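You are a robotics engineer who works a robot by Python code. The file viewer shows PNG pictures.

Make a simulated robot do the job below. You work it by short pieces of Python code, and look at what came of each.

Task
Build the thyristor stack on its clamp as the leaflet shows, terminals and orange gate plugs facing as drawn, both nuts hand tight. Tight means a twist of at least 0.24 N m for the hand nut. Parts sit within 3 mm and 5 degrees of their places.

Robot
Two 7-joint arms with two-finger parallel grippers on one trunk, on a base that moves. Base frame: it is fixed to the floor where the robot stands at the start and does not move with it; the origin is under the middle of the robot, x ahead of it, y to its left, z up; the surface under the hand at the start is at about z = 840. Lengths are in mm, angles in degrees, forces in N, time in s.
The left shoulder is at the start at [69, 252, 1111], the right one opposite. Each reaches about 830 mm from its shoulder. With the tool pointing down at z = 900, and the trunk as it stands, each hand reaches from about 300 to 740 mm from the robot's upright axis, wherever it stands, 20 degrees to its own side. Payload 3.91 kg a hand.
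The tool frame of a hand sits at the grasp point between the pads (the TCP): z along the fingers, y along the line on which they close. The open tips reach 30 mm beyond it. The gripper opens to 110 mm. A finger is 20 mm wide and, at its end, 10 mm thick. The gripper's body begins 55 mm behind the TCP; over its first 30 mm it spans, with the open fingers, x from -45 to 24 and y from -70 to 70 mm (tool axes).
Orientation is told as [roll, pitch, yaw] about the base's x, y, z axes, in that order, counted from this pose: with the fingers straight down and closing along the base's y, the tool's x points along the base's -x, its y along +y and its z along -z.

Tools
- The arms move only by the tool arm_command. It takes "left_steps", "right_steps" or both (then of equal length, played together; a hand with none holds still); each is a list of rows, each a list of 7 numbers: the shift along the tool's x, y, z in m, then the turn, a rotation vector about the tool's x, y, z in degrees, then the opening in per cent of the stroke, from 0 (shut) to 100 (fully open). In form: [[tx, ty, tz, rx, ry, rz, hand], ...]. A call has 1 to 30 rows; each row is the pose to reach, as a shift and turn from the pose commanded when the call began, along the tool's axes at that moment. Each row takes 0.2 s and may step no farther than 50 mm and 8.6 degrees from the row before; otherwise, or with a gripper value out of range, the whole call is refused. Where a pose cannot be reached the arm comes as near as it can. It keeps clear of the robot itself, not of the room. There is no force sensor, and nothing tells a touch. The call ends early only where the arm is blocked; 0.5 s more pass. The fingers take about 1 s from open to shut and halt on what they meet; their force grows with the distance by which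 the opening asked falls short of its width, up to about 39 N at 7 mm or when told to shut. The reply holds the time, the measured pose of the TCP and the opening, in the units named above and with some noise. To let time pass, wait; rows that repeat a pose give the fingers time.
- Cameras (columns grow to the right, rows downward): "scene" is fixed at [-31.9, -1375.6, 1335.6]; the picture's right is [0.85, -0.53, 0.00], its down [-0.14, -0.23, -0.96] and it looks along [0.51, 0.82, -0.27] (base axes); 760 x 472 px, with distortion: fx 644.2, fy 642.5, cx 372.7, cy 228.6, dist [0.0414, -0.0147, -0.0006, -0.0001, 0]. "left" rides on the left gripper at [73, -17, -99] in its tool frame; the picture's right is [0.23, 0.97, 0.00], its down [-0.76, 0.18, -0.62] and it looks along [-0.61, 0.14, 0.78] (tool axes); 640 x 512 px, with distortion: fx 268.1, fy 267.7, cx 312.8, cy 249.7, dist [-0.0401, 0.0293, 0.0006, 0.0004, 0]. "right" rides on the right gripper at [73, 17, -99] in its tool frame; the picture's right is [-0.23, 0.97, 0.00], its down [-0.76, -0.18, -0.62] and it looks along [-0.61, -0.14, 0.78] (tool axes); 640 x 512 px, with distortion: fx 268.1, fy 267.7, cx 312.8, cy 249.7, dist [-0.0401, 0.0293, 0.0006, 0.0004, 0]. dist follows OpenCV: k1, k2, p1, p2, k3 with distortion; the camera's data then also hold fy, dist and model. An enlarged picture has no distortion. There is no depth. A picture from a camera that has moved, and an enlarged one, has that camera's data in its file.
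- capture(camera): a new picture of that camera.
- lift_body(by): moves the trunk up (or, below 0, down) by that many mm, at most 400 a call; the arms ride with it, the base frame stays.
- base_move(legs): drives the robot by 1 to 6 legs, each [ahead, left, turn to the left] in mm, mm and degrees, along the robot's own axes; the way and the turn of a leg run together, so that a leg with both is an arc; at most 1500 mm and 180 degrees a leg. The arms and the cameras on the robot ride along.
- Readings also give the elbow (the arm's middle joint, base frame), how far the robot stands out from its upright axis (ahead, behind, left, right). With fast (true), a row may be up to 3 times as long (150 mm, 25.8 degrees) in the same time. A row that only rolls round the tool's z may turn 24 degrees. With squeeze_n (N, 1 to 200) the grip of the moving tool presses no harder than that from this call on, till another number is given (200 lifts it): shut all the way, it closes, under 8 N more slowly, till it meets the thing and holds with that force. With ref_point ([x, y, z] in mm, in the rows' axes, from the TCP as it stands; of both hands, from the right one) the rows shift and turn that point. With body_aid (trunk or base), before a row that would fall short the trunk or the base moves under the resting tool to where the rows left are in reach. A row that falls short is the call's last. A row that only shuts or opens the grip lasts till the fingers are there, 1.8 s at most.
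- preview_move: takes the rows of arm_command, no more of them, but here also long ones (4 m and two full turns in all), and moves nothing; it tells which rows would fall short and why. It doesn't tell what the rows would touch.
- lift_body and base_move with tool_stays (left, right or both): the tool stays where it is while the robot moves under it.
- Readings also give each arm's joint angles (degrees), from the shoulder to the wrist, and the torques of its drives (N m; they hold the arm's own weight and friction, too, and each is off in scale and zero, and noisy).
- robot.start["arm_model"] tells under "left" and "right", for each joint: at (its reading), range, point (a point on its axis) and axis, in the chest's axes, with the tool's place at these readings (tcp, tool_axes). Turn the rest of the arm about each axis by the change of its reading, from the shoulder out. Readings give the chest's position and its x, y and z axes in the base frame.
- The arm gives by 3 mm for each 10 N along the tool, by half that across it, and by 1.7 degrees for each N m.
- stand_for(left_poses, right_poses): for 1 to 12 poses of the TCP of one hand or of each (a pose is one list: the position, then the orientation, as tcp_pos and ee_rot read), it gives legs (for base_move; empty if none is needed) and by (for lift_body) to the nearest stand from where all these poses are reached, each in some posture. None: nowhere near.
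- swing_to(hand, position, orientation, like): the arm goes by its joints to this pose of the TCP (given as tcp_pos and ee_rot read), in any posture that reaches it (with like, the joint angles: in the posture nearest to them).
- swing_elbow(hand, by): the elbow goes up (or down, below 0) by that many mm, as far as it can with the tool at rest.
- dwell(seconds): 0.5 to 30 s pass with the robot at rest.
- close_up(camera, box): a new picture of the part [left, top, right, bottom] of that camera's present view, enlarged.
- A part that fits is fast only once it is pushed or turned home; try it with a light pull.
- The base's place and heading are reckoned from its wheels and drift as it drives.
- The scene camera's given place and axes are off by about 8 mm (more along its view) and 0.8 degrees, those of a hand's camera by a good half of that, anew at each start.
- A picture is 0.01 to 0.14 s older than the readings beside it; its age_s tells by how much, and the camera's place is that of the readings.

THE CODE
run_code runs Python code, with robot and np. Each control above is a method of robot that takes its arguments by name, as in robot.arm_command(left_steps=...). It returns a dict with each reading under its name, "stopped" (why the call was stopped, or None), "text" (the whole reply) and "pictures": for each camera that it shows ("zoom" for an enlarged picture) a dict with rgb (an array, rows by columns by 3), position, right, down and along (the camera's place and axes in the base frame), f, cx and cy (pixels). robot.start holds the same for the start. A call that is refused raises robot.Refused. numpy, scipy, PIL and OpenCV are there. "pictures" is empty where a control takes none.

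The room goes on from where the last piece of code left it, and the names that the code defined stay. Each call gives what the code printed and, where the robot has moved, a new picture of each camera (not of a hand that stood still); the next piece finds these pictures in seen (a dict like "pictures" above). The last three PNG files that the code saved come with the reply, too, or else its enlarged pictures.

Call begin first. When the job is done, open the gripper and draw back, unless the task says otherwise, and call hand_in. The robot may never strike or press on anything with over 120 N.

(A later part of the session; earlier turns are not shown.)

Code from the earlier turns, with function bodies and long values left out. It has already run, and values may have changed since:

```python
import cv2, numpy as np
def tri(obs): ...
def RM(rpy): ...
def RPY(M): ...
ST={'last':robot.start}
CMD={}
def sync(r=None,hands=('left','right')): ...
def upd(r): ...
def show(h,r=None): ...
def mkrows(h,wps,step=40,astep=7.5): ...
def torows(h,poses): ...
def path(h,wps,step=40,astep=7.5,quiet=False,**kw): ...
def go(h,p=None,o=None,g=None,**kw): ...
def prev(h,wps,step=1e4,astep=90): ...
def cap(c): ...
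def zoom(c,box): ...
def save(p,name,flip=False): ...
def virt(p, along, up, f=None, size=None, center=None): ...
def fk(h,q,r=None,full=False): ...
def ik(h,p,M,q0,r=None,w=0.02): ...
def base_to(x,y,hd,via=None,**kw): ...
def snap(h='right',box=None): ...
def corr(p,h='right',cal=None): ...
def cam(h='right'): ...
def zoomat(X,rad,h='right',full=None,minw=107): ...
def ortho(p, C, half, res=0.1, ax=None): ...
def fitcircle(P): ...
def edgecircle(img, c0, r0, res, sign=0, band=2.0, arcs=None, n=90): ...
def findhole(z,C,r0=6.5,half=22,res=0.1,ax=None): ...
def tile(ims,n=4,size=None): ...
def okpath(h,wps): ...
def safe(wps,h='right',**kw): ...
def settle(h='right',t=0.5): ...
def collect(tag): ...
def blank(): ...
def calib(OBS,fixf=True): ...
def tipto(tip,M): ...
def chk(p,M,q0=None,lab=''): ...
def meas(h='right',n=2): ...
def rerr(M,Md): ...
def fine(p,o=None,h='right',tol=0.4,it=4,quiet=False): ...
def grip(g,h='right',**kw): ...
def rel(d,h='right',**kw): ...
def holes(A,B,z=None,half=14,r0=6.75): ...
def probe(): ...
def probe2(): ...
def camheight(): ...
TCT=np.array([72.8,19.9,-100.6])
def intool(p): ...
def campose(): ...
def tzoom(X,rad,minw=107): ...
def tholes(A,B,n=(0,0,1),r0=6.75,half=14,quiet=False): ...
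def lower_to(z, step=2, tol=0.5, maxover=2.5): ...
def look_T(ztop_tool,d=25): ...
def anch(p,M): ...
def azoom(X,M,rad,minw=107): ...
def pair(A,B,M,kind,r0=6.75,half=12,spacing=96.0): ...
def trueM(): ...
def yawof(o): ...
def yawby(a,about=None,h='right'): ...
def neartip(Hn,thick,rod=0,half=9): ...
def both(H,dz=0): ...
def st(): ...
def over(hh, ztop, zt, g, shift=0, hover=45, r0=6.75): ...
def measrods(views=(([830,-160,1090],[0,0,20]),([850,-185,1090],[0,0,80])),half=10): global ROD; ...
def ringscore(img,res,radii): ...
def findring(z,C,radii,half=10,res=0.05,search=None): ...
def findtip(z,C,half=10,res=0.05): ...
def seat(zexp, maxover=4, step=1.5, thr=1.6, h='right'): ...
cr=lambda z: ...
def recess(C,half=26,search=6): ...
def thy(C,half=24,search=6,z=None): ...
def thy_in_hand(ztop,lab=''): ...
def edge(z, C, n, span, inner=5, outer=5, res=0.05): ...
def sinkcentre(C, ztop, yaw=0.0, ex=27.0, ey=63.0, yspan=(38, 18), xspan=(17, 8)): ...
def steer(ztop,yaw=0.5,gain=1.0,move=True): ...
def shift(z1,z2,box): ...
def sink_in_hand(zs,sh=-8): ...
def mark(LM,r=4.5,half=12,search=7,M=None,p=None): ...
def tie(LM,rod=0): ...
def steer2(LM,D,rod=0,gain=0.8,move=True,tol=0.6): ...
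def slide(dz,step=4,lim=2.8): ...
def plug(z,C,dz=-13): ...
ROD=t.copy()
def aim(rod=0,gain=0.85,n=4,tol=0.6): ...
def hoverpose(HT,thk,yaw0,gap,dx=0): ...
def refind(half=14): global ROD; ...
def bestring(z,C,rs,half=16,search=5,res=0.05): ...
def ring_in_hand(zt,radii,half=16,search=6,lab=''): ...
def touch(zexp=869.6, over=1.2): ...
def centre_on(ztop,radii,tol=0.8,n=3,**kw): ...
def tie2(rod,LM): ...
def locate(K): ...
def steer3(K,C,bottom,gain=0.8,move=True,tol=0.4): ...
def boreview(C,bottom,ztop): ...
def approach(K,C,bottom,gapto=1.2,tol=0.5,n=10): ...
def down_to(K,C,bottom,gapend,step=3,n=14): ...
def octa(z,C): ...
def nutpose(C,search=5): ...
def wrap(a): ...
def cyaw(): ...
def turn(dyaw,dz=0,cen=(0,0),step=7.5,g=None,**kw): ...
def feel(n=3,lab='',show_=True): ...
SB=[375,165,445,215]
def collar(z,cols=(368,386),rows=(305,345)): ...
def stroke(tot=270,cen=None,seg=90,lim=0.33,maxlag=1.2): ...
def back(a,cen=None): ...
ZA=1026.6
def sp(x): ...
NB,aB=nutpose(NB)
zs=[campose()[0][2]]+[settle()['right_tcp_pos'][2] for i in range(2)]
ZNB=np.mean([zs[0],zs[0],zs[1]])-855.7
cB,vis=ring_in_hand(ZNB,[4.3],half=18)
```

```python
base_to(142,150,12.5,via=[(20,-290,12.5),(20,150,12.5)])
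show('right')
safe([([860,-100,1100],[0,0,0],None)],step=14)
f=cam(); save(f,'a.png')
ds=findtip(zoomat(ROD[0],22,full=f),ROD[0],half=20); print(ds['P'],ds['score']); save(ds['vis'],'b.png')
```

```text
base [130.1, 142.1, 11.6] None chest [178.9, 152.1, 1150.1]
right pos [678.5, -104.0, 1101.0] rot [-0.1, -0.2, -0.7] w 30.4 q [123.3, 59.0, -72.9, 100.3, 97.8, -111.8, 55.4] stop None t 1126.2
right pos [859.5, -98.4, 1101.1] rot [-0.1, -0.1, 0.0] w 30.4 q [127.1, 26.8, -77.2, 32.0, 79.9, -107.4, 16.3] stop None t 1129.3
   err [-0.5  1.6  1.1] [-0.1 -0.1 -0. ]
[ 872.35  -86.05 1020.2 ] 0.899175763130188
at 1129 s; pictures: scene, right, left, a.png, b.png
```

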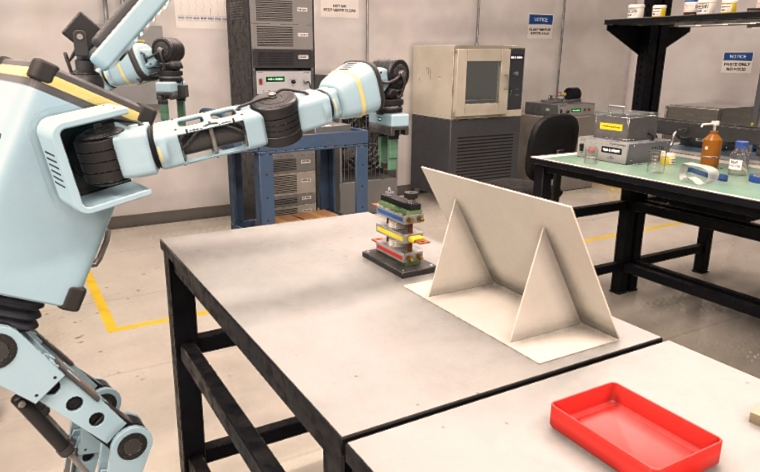

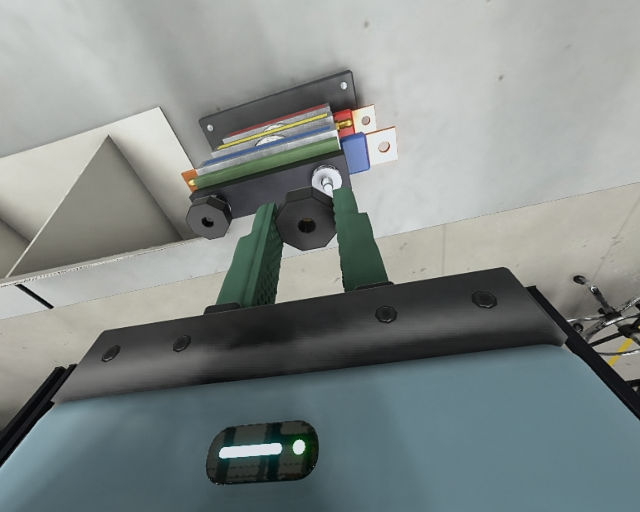

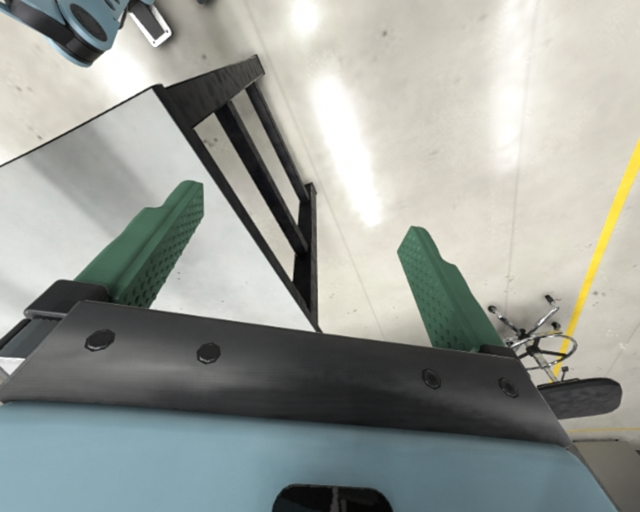

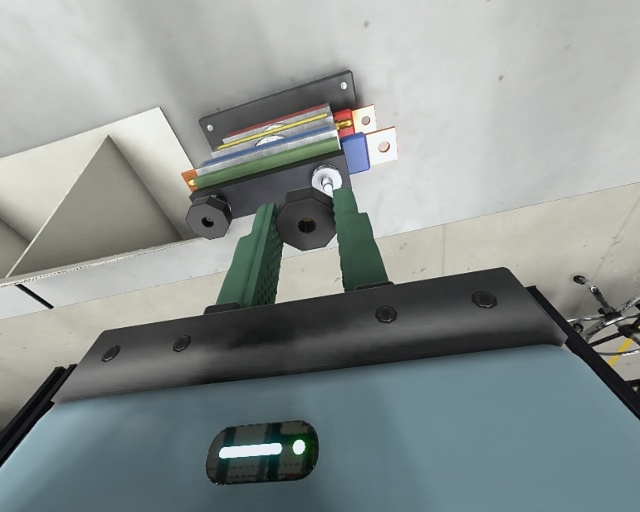

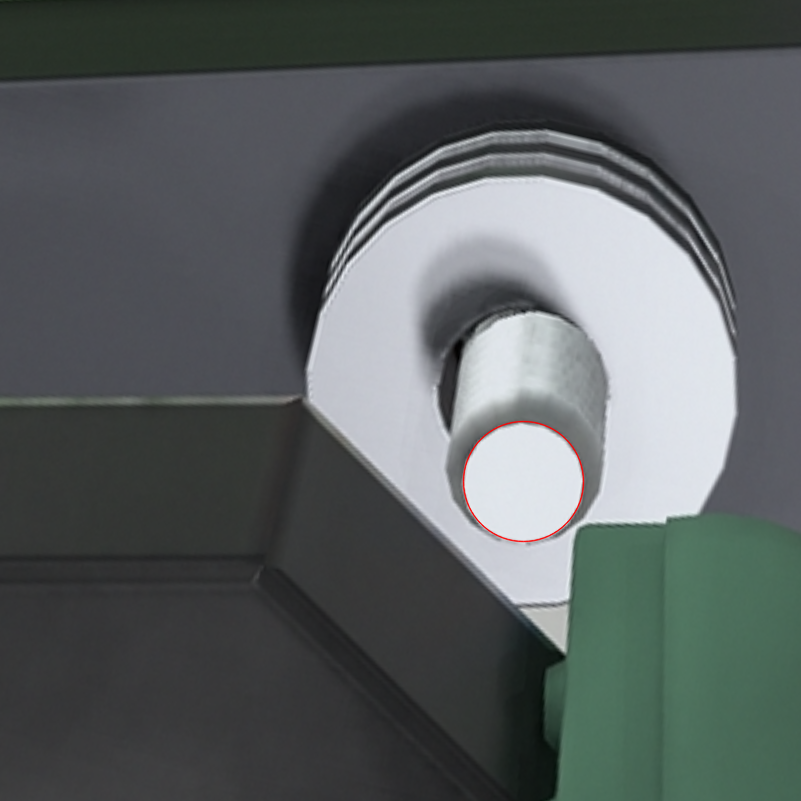

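```python
r=upd(robot.base_move(legs=[[15,-3,0]])); sync(); print(r['robot x, y, heading'],r['stopped'])
safe([([871,-87,1096],[0,0,0],None)],step=10)
settle(); f=cam(); X=np.array([872.35,-86.05,1020.2])
ds=findtip(zoomat(X,16,full=f),X,half=10); print(ds['P'],ds['score'])
XA=np.r_[(ds['P']+[3.5,-96,0])[:2],ZA]; da=findring(zoomat(XA,20,full=f),XA,[4.3],18,0.05,search=5); print(da['P'],da['score'],np.linalg.norm((da['P']-ds['P'])[:2]))
save(tile([ds['vis'],da['vis']]),'a.png')
```

```text
[150.9, 144.4, 11.6] None
right pos [864.8, -89.0, 1098.5] rot [0.0, -0.1, -0.1] w 30.4 q [125.7, 29.8, -76.1, 40.4, 80.9, -108.2, 21.7] stop None t 1130.9
   err [-6.2 -2.   2.5] [-0.  -0.1 -0.1]
[ 865.65  -87.2  1020.2 ] 0.5182525515556335
[ 864.85 -185.55 1026.6 ] 0.22506548464298248 98.35325363199712
at 1131 s; pictures: scene, right, left, a.png
```

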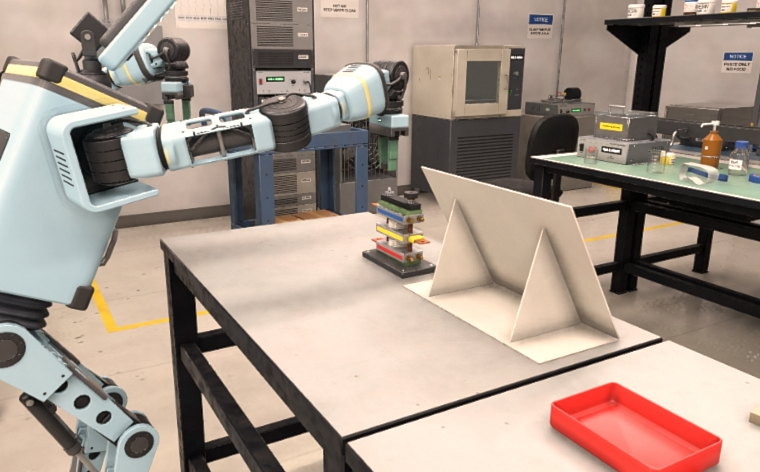

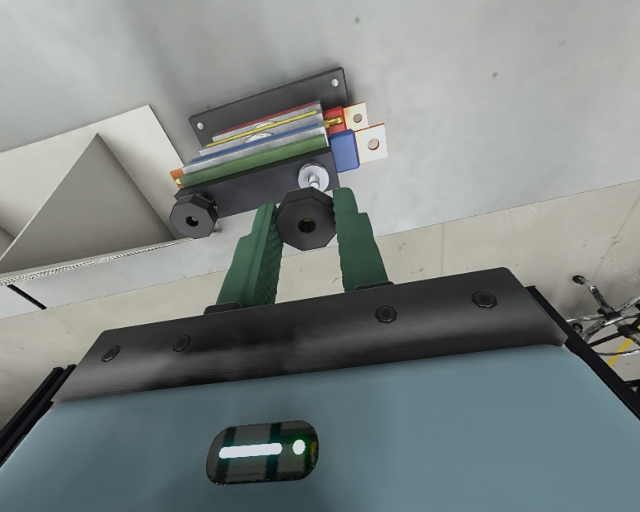

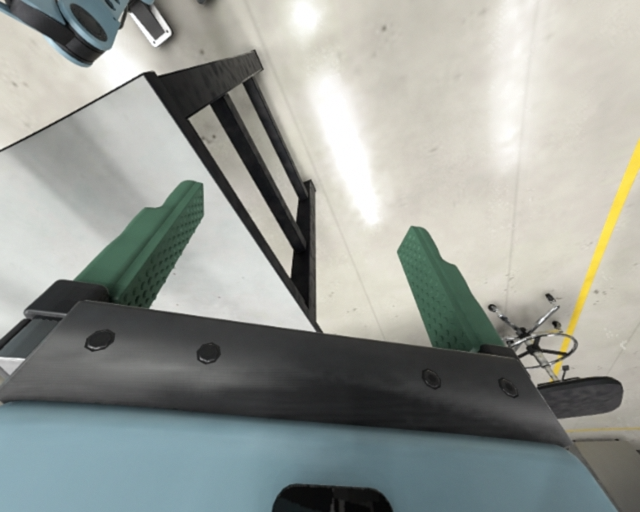

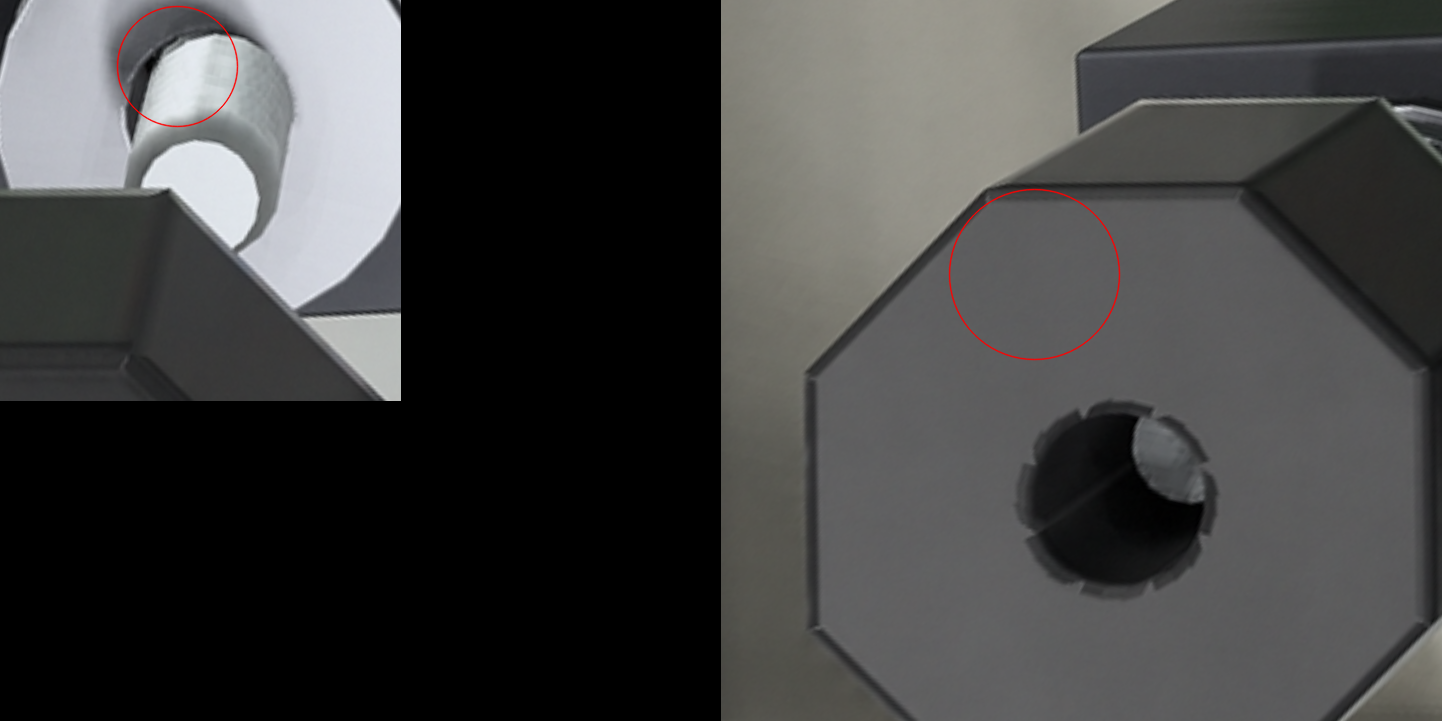

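```python
r=settle(); print(r['robot x, y, heading'],r['right_tcp_pos'],campose()[0])
CMD['right'][0]=(np.array(r['right_tcp_pos'])+campose()[0])/2
go('right',[872,-86.5,1096],None,step=6)
ROD=np.array([[872.35,-86.05,1020.2],[876,-181.5,1020.2]])
def tieL():
    settle(); M=trueM(); p=campose()[0]; cc=M@TCT
    X=ROD[0]-p; d0=findring(azoom(X,M,14),X,[3.02],9,0.05,search=3.5)
    X=np.r_[ROD[1][:2],ZA]-p; d1=findring(azoom(X,M,14),X,[4.3],11,0.05,search=4)
    s=96/np.linalg.norm((d0['P']-d1['P'])[:2]); T=cc+(d0['P']-cc)*s; A=cc+(d1['P']-cc)*s; u=(T-A)*[1,1,0]/96
    X=T+u*50+[0,0,970-1020.2]; d2=findring(azoom(X,M,14),X,[4.6],12,0.05,search=5)
    print('s %.4f'%s,'tip',T,T+p,'nutA',A-T,'mark',d2['P']-T,[round(d['score'],2) for d in (d0,d1,d2)])
    return dict(other=A-T,mark=d2['P']-T,tip=T+p,r=(4.3,4.6)),tile([d['vis'] for d in (d0,d1,d2)],size=(360,360))
KL,v=tieL(); save(v,'a.png')
def locate(K):
    settle(); M=trueM(); p=campose()[0]; T0=K['tip']-p; c=M@TCT; A=np.zeros((3,3)); b=np.zeros(3); sc=[]; rays=[]; ims=[]
    for key,r in zip(('other','mark'),K.get('r',(3.02,4.6))):
        X=T0+K[key]; d=findring(azoom(X,M,14),X,[r],11,0.05,search=4.5); sc.append(round(d['score'],2)); ims.append(d['vis'])
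        u=(d['P']-c)/np.linalg.norm(d['P']-c); Pm=np.eye(3)-np.outer(u,u); A+=Pm; b+=Pm@(c-K[key]); rays.append((Pm,key))
    T=np.linalg.solve(A,b); res=[np.linalg.norm(Pm@(T+K[k]-c)) for Pm,k in rays]; K['vis']=tile(ims)
    if min(sc)<0.5: print('weak landmarks',sc)
    return T,M,sc,res,T0
cB,_=ring_in_hand(ZNB,[4.3]); CB=cB[:2].copy(); BOTB=ZNB+16
steer3(KL,CB,BOTB,move=False)
```

```text
[150.7, 144.3, 11.6] [864.6, -88.9, 1098.7] [ 865.42  -88.32 1096.62]
right pos [872.4, -85.4, 1097.3] rot [-0.1, -0.4, -0.1] w 30.4 q [126.0, 27.7, -76.4, 36.3, 80.0, -107.2, 19.6] stop None t 1133.2
   err [0.4 1.1 1.3] [-0.1 -0.4 -0.1]
s 1.0114 tip [  0.34  -0.17 -76.61] [ 871.83  -86.23 1018.21] nutA [  3.74 -95.93   6.47] mark [ -3.15  51.71 -50.2 ] [0.91, 0.81, 0.94]
 centre in tool [ 0.1  -0.2  15.28] score 0.74 w 30.4
tip-bore [0.29 0.18] gap 45.32 | readings [  0.34   0.18 -45.32] sc [0.78, 0.93] res [0. 0.] cmd z 1096.0 tq1 24.54
at 1135 s; pictures: scene, right, a.png
```

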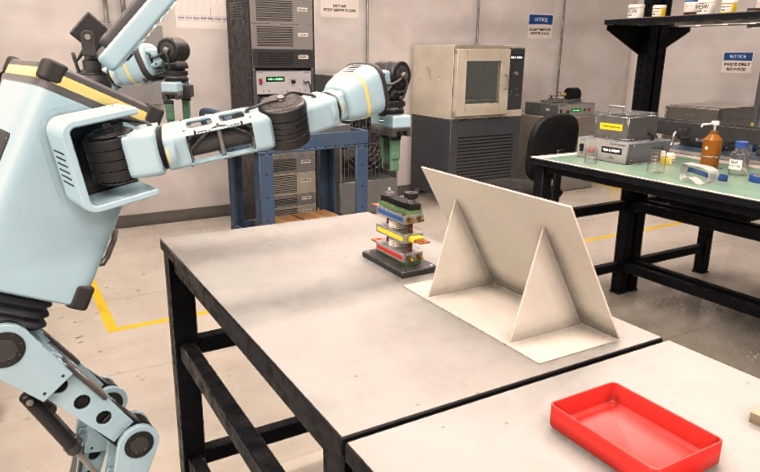

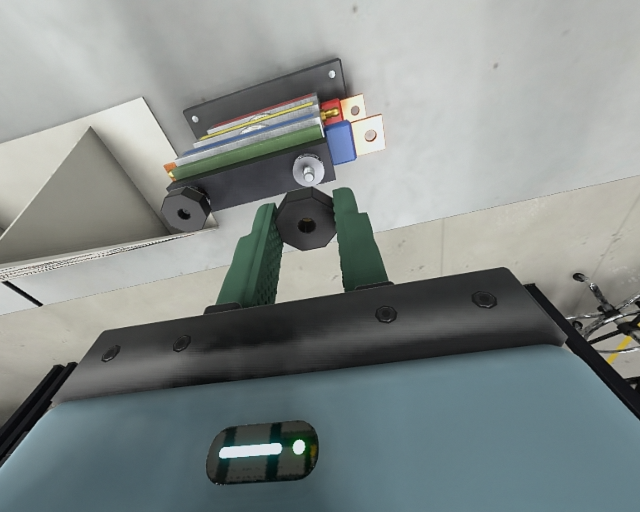

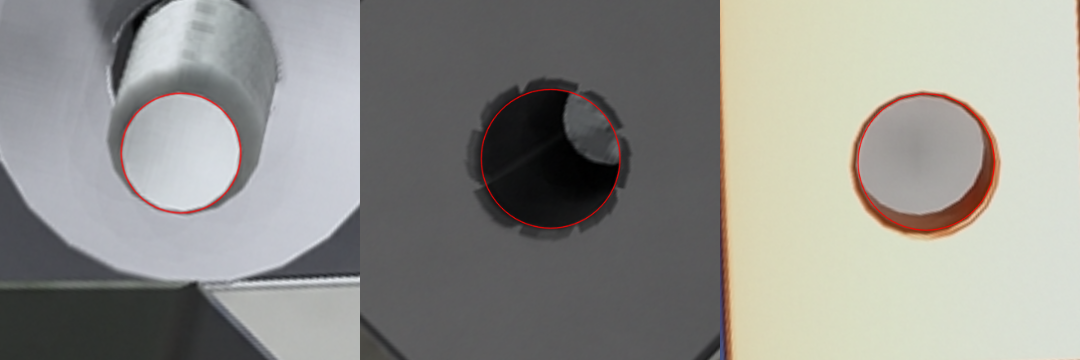

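```python
ZA=1025.9; KL,v=tieL()
rel([0,0,-22],step=8,quiet=True); steer3(KL,CB,BOTB)
rel([0,0,-16],step=6,quiet=True); steer3(KL,CB,BOTB)
approach(KL,CB,BOTB,gapto=1.5,tol=0.45); st()
save(KL['vis'],'b.png'); z=zoom('scene',SB); save(z,'a.png')
```

```text
s 1.0054 tip [ -0.08   0.04 -75.56] [ 871.39  -86.01 1019.25] nutA [  4.02 -95.92   5.73] mark [ -3.09  51.46 -50.2 ] [0.91, 0.8, 0.94]
tip-bore [-0.88  0.07] gap 23.04 | readings [ -2.41   0.22 -24.26] sc [0.79, 0.93] res [0.05 0.05] cmd z 1074.0 tq1 25.01
tip-bore [-0.57  0.44] gap 7.73 | readings [-1.42  0.06 -8.51] sc [0.8, 0.93] res [0.04 0.04] cmd z 1058.0 tq1 24.73
tip-bore [ 0.87 -0.34] gap 6.76 | readings [-0.94 -0.44 -7.43] sc [0.81, 0.93] res [0.07 0.07] cmd z 1058.0 tq1 24.52
tip-bore [ 0.86 -0.38] gap 4.65 | readings [-1.31 -0.63 -5.65] sc [0.83, 0.93] res [0.04 0.04] cmd z 1055.5 tq1 24.73
tip-bore [-0.92  0.53] gap 1.93 | readings [-2.12  1.54 -2.85] sc [0.81, 0.93] res [0. 0.] cmd z 1053.0 tq1 23.41
tip-bore [-0.01  0.19] gap 0.69 | readings [-2.65  0.75 -1.11] sc [0.84, 0.93] res [0.05 0.05] cmd z 1053.0 tq1 23.88
cmd [ 871.41  -86.22 1053.  ] cam-cmd [ 2.61 -0.2  -1.35] rot [-0.15 -0.47 -0.07] w 30.4 tq [24.44, -1.32, 7.34, 1.58, -0.03, 0.04, 0.13] elbow [584.0, -174.4, 1174.2]
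at 1143 s; pictures: scene, right, b.png, a.png
```

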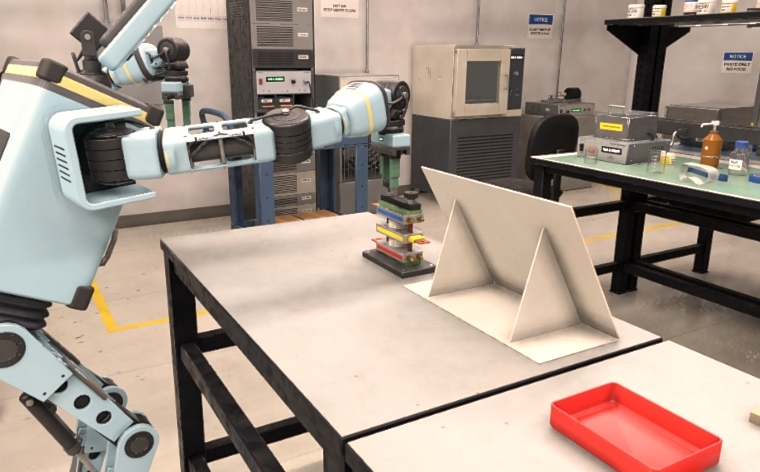

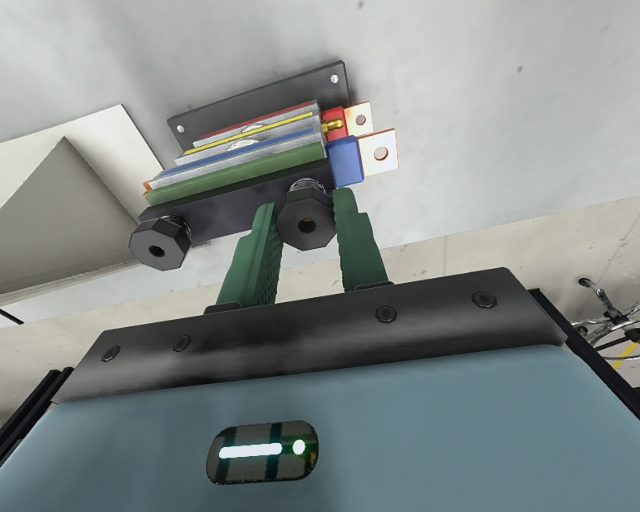

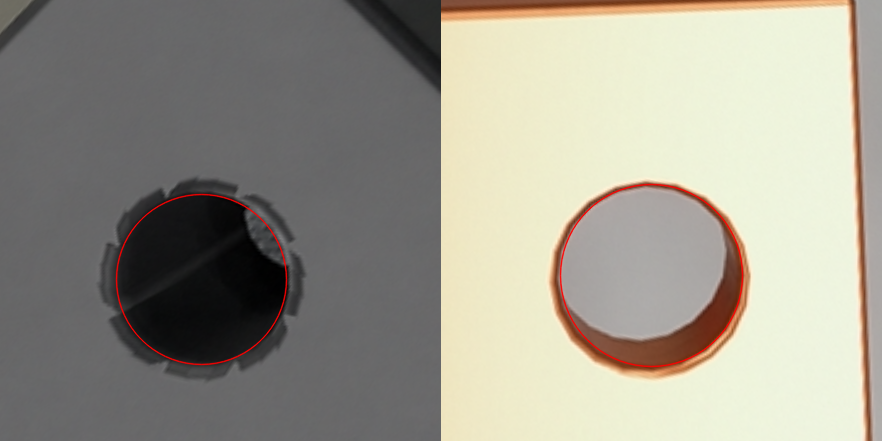

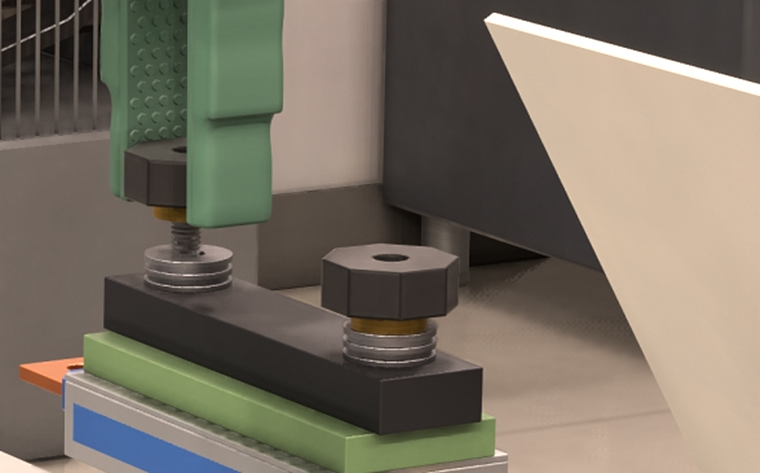

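```python
H=[]
for i in range(12):
    e,gap=steer3(KL,CB,BOTB,move=False); H.append((CMD['right'][0][2],gap)); print('    ',ST['last']['right_joint torques'])
    if (len(H)>3 and H[-3][1]-gap<0.3) or gap<-9: break
    rel([np.clip(e[0]*0.4,-0.3,0.3),np.clip(e[1]*0.4,-0.3,0.3),-1],quiet=True)
st(); ring_in_hand(ZNB,[4.3])
z0=zoom('scene',SB); save(z0,'a.png')
```

```text
tip-bore [-0.02  0.1 ] gap 0.75 | readings [-2.56  0.56 -1.12] sc [0.86, 0.93] res [0.03 0.03] cmd z 1053.0 tq1 23.93
     [23.93, -1.38, 6.99, 1.55, 0.02, 0.02, 0.15]
tip-bore [-0.02 -0.52] gap -0.13 | readings [-1.04 -0.22 -0.78] sc [0.84, 0.93] res [0.02 0.02] cmd z 1052.0 tq1 24.64
     [24.64, -1.25, 7.28, 1.5, 0.02, 0.42, 0.14]
tip-bore [-0.02 -0.55] gap -1.31 | readings [-1.3  -1.55  0.58] sc [0.86, 0.93] res [0.06 0.06] cmd z 1051.0 tq1 24.13
     [24.13, -0.54, 7.46, 1.16, 0.07, 0.09, 0.16]
tip-bore [-0.04 -0.55] gap -1.31 | readings [-1.4  -1.54  0.58] sc [0.86, 0.93] res [0.08 0.08] cmd z 1050.0 tq1 24.48
     [24.48, -0.79, 6.52, 1.58, 0.07, 0.08, 0.12]
tip-bore [-0.01 -0.52] gap -2.40 | readings [-0.87 -0.25  1.59] sc [0.81, 0.93] res [0.07 0.07] cmd z 1049.0 tq1 24.34
     [24.34, -0.74, 7.26, 1.36, 0.01, 0.08, 0.08]
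tip-bore [ 0.21 -0.31] gap -3.55 | readings [-0.97  0.18  3.28] sc [0.89, 0.93] res [0.04 0.04] cmd z 1048.0 tq1 24.75
     [24.75, -1.4, 7.64, 1.4, 0.05, 0.21, 0.17]
tip-bore [ 0.2  -0.12] gap -4.21 | readings [-1.73 -0.08  2.89] sc [0.85, 0.93] res [0.05 0.05] cmd z 1047.0 tq1 24.28
     [24.28, -0.28, 7.42, 1.07, -0.23, 0.63, 0.13]
tip-bore [ 0.61 -0.13] gap -5.27 | readings [-1.64 -0.36  4.87] sc [0.86, 0.93] res [0. 0.] cmd z 1046.0 tq1 24.47
     [24.47, -0.69, 7.12, 1.0, -0.39, 0.96, 0.11]
tip-bore [ 0.58 -0.15] gap -5.29 | readings [-1.62 -0.38  4.94] sc [0.9, 0.93] res [0.02 0.02] cmd z 1045.0 tq1 23.96
     [23.96, -0.14, 7.23, 0.95, -0.35, 1.67, 0.21]
tip-bore [ 0.61 -0.14] gap -5.26 | readings [-1.68 -0.39  4.95] sc [0.87, 0.93] res [0.01 0.01] cmd z 1044.0 tq1 21.74
     [21.74, -0.45, 6.06, 0.81, -0.43, 1.07, 0.09]
cmd [ 872.    -87.32 1044.  ] cam-cmd [1.15 1.92 1.6 ] rot [-0.14 -0.12  0.02] w 30.4 tq [21.55, -0.47, 5.74, 0.87, -0.42, 1.11, 0.12] elbow [584.1, -175.0, 1171.7]
 centre in tool [ 0.15 -0.25 15.28] score 0.58 w 30.4
at 1153 s; pictures: scene, right, a.png
```

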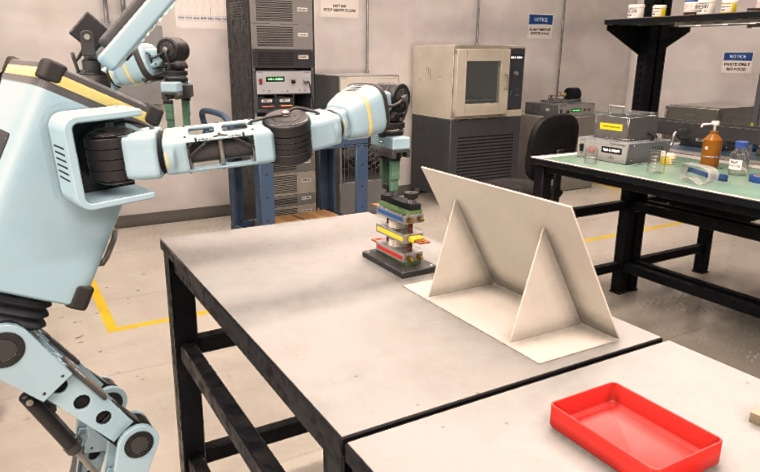

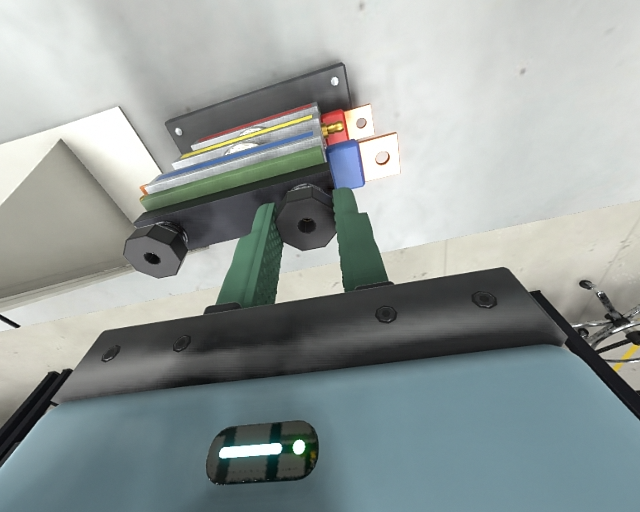

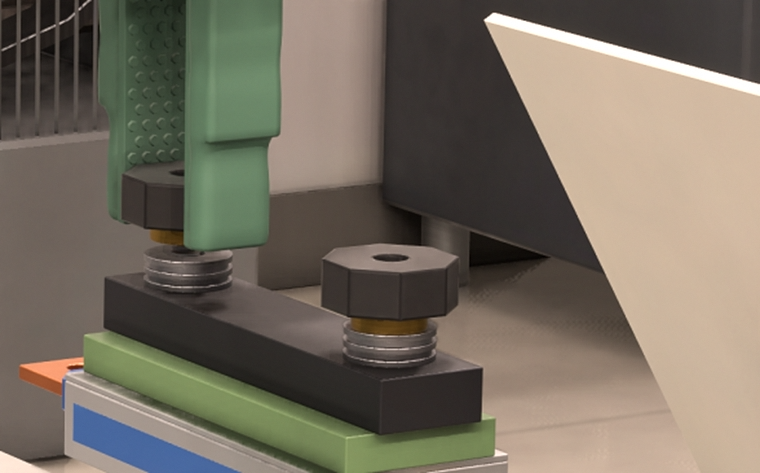

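```python
colB=lambda z:collar(z,cols=(163,181),rows=(230,272))
print(colB(z0)); C=np.array([-0.2,-0.2]); feel(1)
for i in range(3):
    turn(-45,-1.25/8,C); feel(1)
z=zoom('scene',SB); print(colB(z))
for dz in (2,1.5,1.2):
    rel([0,0,dz],quiet=True); feel(1); z=zoom('scene',SB); print(colB(z))
save(z,'a.png')
```

```text
243.76985377073288
 yaw -0.0 lag 0.00 z cmd 1044.0 pos-cmd [-0.1  2.   2.9] tq [21.53 -0.62  5.72  0.59 -0.37  1.06  0.13] q7 22 w 30.4
 yaw -45.0 lag -0.20 z cmd 1043.8 pos-cmd [-0.3  1.7  2.9] tq [21.19 -1.14  6.83  1.71  0.25  1.22  0.21] q7 67 w 30.4
 yaw -90.0 lag 0.00 z cmd 1043.7 pos-cmd [-0.6  1.7  2.8] tq [22.95  0.04  6.26  0.53 -0.83  1.55  0.17] q7 112 w 30.4
 yaw -135.0 lag -0.10 z cmd 1043.5 pos-cmd [-0.8  0.7  3.1] tq [23.45 -0.29  6.45  1.12 -0.48  2.2   0.12] q7 157 w 30.4
245.57198226451874
 yaw -135.0 lag -0.10 z cmd 1045.5 pos-cmd [-0.8  0.7  1.1] tq [25.04 -0.77  7.55  1.39 -0.36  1.62  0.23] q7 157 w 30.4
245.54316651821136
 yaw -135.0 lag -0.10 z cmd 1047.0 pos-cmd [-0.8  0.7 -0.4] tq [26.27 -0.55  7.97  1.61 -0.45  1.66  0.22] q7 157 w 30.4
245.4992911219597
 yaw -135.0 lag -0.10 z cmd 1048.2 pos-cmd [-0.8  0.7 -1.5] tq [27.61 -0.49  8.27  1.6  -0.5   1.74  0.15] q7 157 w 30.4
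245.49809169769287
at 1162 s; pictures: scene, right, a.png
```

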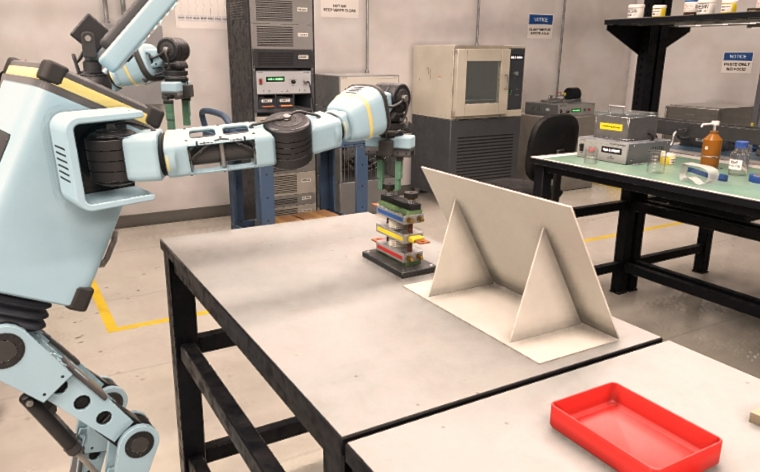

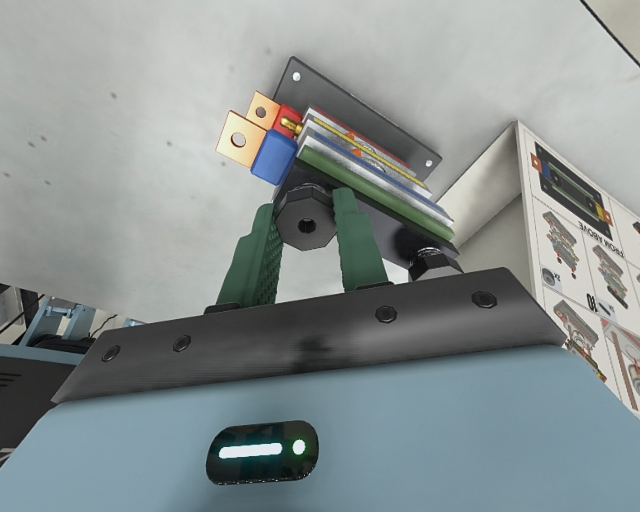

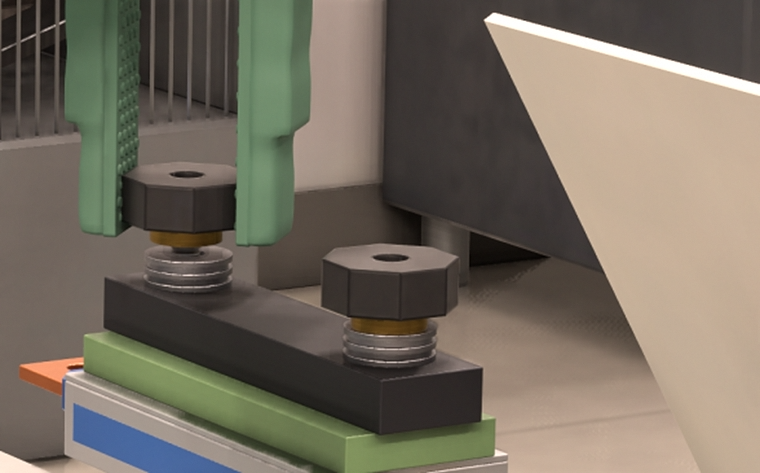

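```python
rel([0,0,-2.2],quiet=True); grip(45); rel([-0.4,1.0,1.5],quiet=True)
for k in range(4):
    back(270); d,res=stroke(); z=zoom('scene',SB); print('collar',colB(z)); save(z,'a.png')
    if res: break
```

```text
grip 49.6 [875.7, -85.9, 1046.1]
grip 49.6 [873.4, -85.9, 1047.4]
grip 30.3 [872.7, -86.3, 1047.9]
  shut yaw 135.0 lag 0.00 z cmd 1047.5 pos-cmd [0.9 0.5 0.4] tq [24.89 -1.61  7.88  1.59  0.19  0.96  0.17] q7 -113 w 30.3
   yaw 45.0 lag 0.30 z cmd 1047.2 pos-cmd [-0.6 -0.5 -0.1] tq [26.1  -1.65  8.42  1.48 -0.39  2.46  0.26] q7 -23 w 30.3
   yaw -45.0 lag 0.20 z cmd 1046.9 pos-cmd [0.8 1.4 0.8] tq [26.41  0.04  7.4   0.9  -1.34  2.58  0.17] q7 67 w 30.3
   yaw -135.0 lag 0.50 z cmd 1046.6 pos-cmd [ 1.2  3.1 -0.6] tq [26.05  0.19  7.18  1.88 -0.8   0.77  0.2 ] q7 156 w 30.3
collar 249.4567690193653
grip 49.6 [874.5, -87.2, 1047.8]
grip 30.3 [873.6, -85.5, 1048.1]
  shut yaw 135.0 lag 0.00 z cmd 1046.6 pos-cmd [1.8 1.3 1.5] tq [22.59 -2.49  6.78  1.37  0.25  0.45  0.08] q7 -113 w 30.3
   yaw 45.0 lag 0.10 z cmd 1046.3 pos-cmd [ 0.1 -0.4  1. ] tq [24.9  -1.24  7.54  1.51 -0.16  2.31  0.19] q7 -23 w 30.3
   yaw -45.0 lag 0.20 z cmd 1046.0 pos-cmd [0.  1.4 1.9] tq [25.   -0.7   7.26  1.54 -0.53  2.11  0.23] q7 66 w 30.3
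   yaw -135.0 lag 0.20 z cmd 1045.7 pos-cmd [2.5 1.7 1.6] tq [23.43 -0.43  6.63  2.32 -0.39  1.15  0.16] q7 156 w 30.3
collar 253.08541078865528
grip 49.6 [874.6, -86.6, 1046.3]
grip 30.2 [873.3, -86.3, 1047.8]
  shut yaw 135.0 lag -0.00 z cmd 1045.7 pos-cmd [1.5 0.5 2.1] tq [24.58 -1.94  7.28  2.36  0.32  0.64  0.19] q7 -113 w 30.2
   yaw 45.0 lag 0.00 z cmd 1045.3 pos-cmd [-1.6  0.5  1.2] tq [26.98 -1.01  8.33  1.35 -0.51  2.88  0.18] q7 -23 w 30.2
   yaw -45.0 lag -0.10 z cmd 1045.0 pos-cmd [-1.5  2.1  0.2] tq [25.54 -2.17  7.5   2.21 -0.2   2.1   0.23] q7 67 w 30.2
   yaw -135.0 lag -0.00 z cmd 1044.7 pos-cmd [-0.2  1.3  0.6] tq [23.82 -0.99  6.39  1.61 -0.19  0.51  0.1 ] q7 157 w 30.2
collar 258.9615569114685
grip 49.7 [873.4, -85.4, 1045.7]
grip 30.4 [873.6, -87.9, 1046.3]
  shut yaw 135.0 lag 0.20 z cmd 1044.7 pos-cmd [ 1.8 -1.1  1.6] tq [25.1  -1.92  7.89  1.88  0.15  0.82  0.11] q7 -113 w 30.4
   yaw 45.0 lag 0.30 z cmd 1044.4 pos-cmd [-0.3 -1.2  2.1] tq [24.16 -1.9   7.08  1.74 -0.26  2.08  0.24] q7 -23 w 30.4
   yaw -45.0 lag 0.20 z cmd 1044.1 pos-cmd [-0.5  0.9  1.7] tq [24.81 -0.91  6.86  1.18 -0.67  2.15  0.22] q7 67 w 30.4
   yaw -135.0 lag 0.20 z cmd 1043.8 pos-cmd [1.1 1.6 1.7] tq [25.34  1.3   6.7   1.56 -0.75  0.56  0.27] q7 156 w 30.4
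collar 260.74316996335983
at 1245 s; pictures: scene, a.png
```

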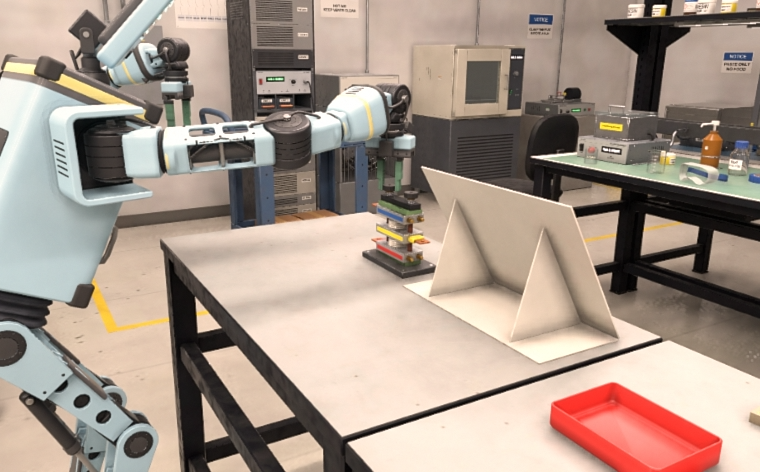

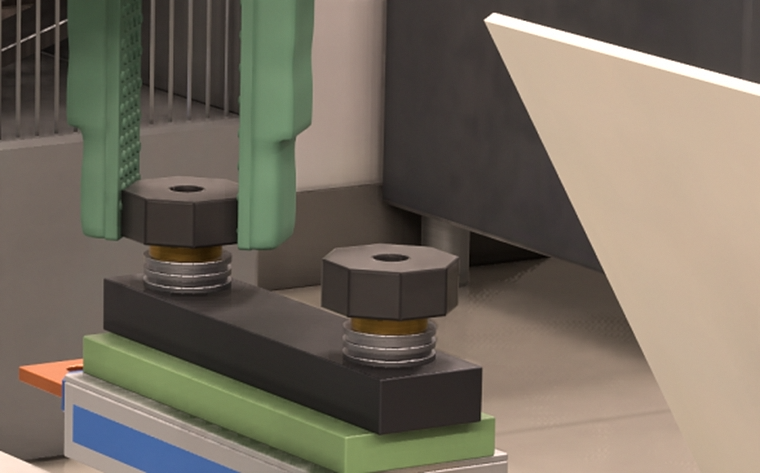

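```python
feel(6,'held'); grip(45); b0=feel(6,'open')['tq'][6]
turn(90,0,C,step=8.4); turn(90,0,C,step=8.4); b1=feel(6,'open')['tq'][6]
BASE=(b0+b1)/2; print('baseline',BASE)
def snug(maxturn,target,inc=7.5,n=3):
    done=0; log=[]
    while done<maxturn-1e-6:
        turn(-inc,-1.25*inc/360,C); done+=inc; f=feel(n,'  %5.1f'%done); t=f['tq'][6]-BASE; log.append((done,t,f['lag']))
        if t>target or f['lag']>2.5: break
    return done,t
grip(0); feel(3,'shut'); dB,t=snug(45,0.2); print(dB,t)
z=zoom('scene',SB); print(colB(z),collar(z)); save(z,'a.png')
```

```text
held yaw -135.0 lag 0.20 z cmd 1043.8 pos-cmd [1.1 1.6 1.7] tq [25.12  0.94  6.79  1.46 -0.77  0.55  0.19] q7 156 w 30.4
grip 49.3 [873.1, -86.7, 1044.9]
open yaw -135.0 lag 0.10 z cmd 1043.8 pos-cmd [ 1.1 -0.2  1.2] tq [24.33 -0.64  6.82  2.08  0.    0.06  0.13] q7 157 w 49.3
open yaw 45.0 lag -0.20 z cmd 1043.8 pos-cmd [3.4 0.2 1.9] tq [24.32 -0.85  7.11  1.35  0.02  0.01  0.16] q7 -23 w 49.3
baseline 0.14666666666666667
grip 30.4 [872.5, -85.9, 1044.1]
shut yaw 45.0 lag 0.10 z cmd 1043.8 pos-cmd [1.  0.6 0.3] tq [24.25  0.46  6.84  0.83 -0.6  -0.09  0.16] q7 -23 w 30.4
    7.5 yaw 37.5 lag 0.20 z cmd 1043.8 pos-cmd [1.1 0.5 0.3] tq [24.83  0.05  6.88  0.7  -0.5   0.58  0.2 ] q7 -15 w 30.4
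   15.0 yaw 30.0 lag -0.20 z cmd 1043.7 pos-cmd [1.2 0.3 0.4] tq [25.05  0.34  6.98  0.81 -0.58  0.65  0.2 ] q7 -8 w 30.4
   22.5 yaw 22.5 lag 0.20 z cmd 1043.7 pos-cmd [1.2 0.2 0.3] tq [24.17 -0.71  7.18  1.65  0.04 -0.    0.1 ] q7 -0 w 30.4
   30.0 yaw 15.0 lag -0.10 z cmd 1043.7 pos-cmd [1.2 0.1 0.3] tq [24.41 -0.73  7.15  1.85  0.06 -0.01  0.16] q7 7 w 30.4
   37.5 yaw 7.5 lag -0.00 z cmd 1043.7 pos-cmd [ 1.2 -0.1  0.3] tq [24.5  -0.32  7.09  1.35 -0.33  0.67  0.2 ] q7 15 w 30.4
   45.0 yaw 0.0 lag 0.10 z cmd 1043.6 pos-cmd [ 2.6 -0.3  1.6] tq [24.86 -0.67  7.22  0.91 -0.29  0.59  0.22] q7 22 w 30.4
45.0 0.07
261.38909125328064 333.4738283455372
at 1275 s; pictures: scene, right, a.png
```

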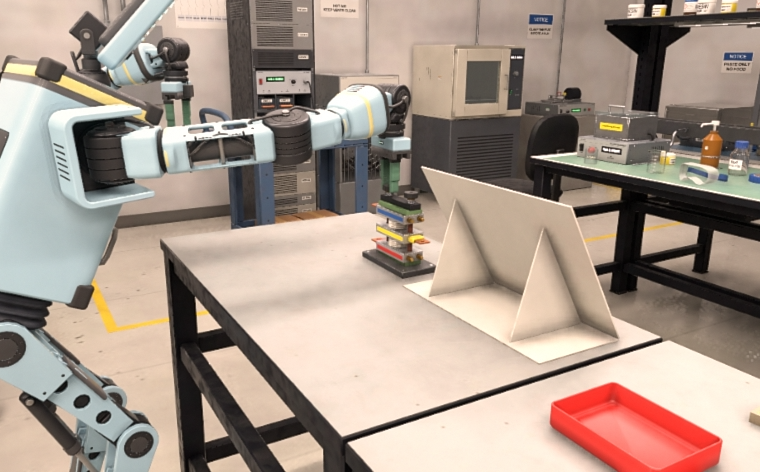

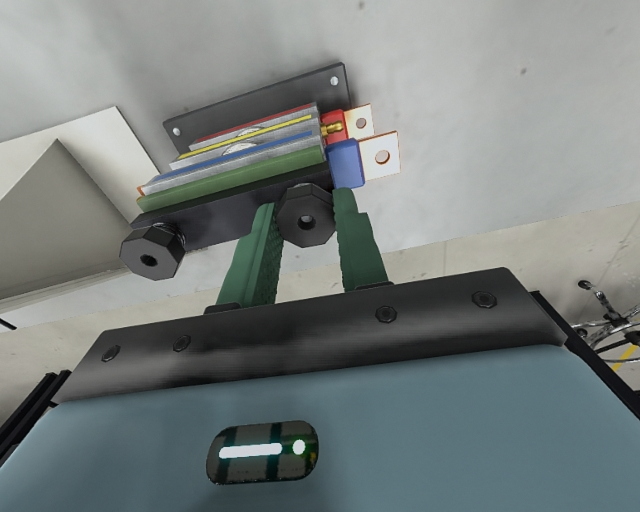

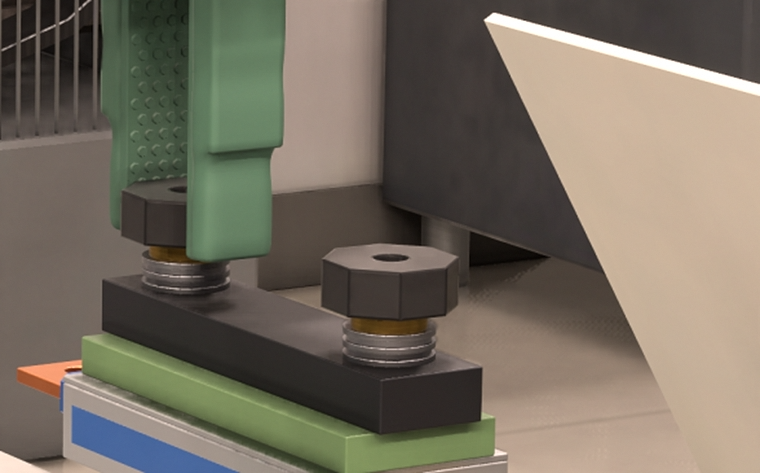

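```python
AXB=CMD['right'][0]+CMD['right'][1]@np.r_[C,0]+[0.9,0.3,0]; AXA=AXB+KL['other']*[1,1,0]
NUT={'A':dict(ax=AXA,tot=1215.,z=1044.3),'B':dict(ax=AXB,tot=1260.,z=1044.1)}
def visit(k,yaw):
    N=NUT[k]; grip(48); p=CMD['right'][0]
    if np.hypot(*(p-N['ax'])[:2])>10:
        rel([0,0,1072-p[2]],step=10,quiet=True)
        safe([([N['ax'][0],N['ax'][1],1072],[0,0,0],None)],step=25,quiet=True)
    else:
        turn(-cyaw(),0,C,step=8.4)
    go('right',[N['ax'][0],N['ax'][1],N['z']],None,step=9,quiet=True)
    settle(); zt=1025.9-1.25*(N['tot']-1215)/360; X=np.r_[N['ax'][:2],zt]
    zz=zoomat(X,24); d=findring(zz,X,[4.3],12,0.05,search=5); a,q=octa(zz,d['P']); p=campose()[0]
    print(k,'bore-TCP',np.round(d['P']-p,2),'%.2f'%d['score'],'flats %.1f (%.2f)'%(a,q),'cam-cmd',np.round(p-CMD['right'][0],1))
    y=a+45*round((yaw-a)/45); turn(y-cyaw(),0,C,step=8.4); return y
C=np.array([-0.2,-0.2])
visit('A',45); grip(0); feel(3,'shut')
dA,t=snug(90,0.2,inc=15); NUT['A']['tot']+=dA; print(dA,t)
z=zoom('scene',SB); print(colB(z),collar(z)); save(z,'a.png')
```

```text
grip 52.6 [872.7, -85.8, 1044.5]
A bore-TCP [ -2.6   -0.77 -17.98] 0.73 flats 0.7 (0.77) cam-cmd [ 3.3  1.5 -0.4]
grip 30.4 [877.6, -179.4, 1045.8]
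shut yaw 45.7 lag 0.32 z cmd 1044.3 pos-cmd [1.  2.9 1.5] tq [24.16 -0.12  6.4   1.16 -0.51  0.82  0.08] q7 -36 w 30.4
   15.0 yaw 30.7 lag 0.22 z cmd 1044.2 pos-cmd [1.4 2.5 1.5] tq [24.79 -0.42  6.07  1.11 -0.62  1.67  0.17] q7 -22 w 30.4
   30.0 yaw 15.7 lag 0.18 z cmd 1044.2 pos-cmd [1.3 0.9 0.4] tq [23.44 -1.61  5.81  1.45 -0.22  1.84  0.19] q7 -7 w 30.4
   45.0 yaw 0.7 lag 0.22 z cmd 1044.1 pos-cmd [1.4 0.3 0.5] tq [24.47 -1.08  6.4   1.31 -0.12  1.7   0.22] q7 8 w 30.4
   60.0 yaw -14.3 lag 0.12 z cmd 1044.1 pos-cmd [1.  0.1 1.9] tq [24.05 -1.24  6.26  2.02  0.12  1.07  0.22] q7 23 w 30.4
   75.0 yaw -29.3 lag 0.08 z cmd 1044.0 pos-cmd [ 0.9 -0.4  2. ] tq [24.52 -1.62  6.48  2.32  0.21  1.52  0.22] q7 38 w 30.4
   90.0 yaw -44.3 lag 0.18 z cmd 1044.0 pos-cmd [ 1.  -1.1 -0.4] tq [24.48 -1.88  6.75  2.63  0.34  1.61  0.16] q7 52 w 30.4
90 0.013333333333333336
262.15069341659546 335.4929287135601
at 1298 s; pictures: scene, right, a.png
```

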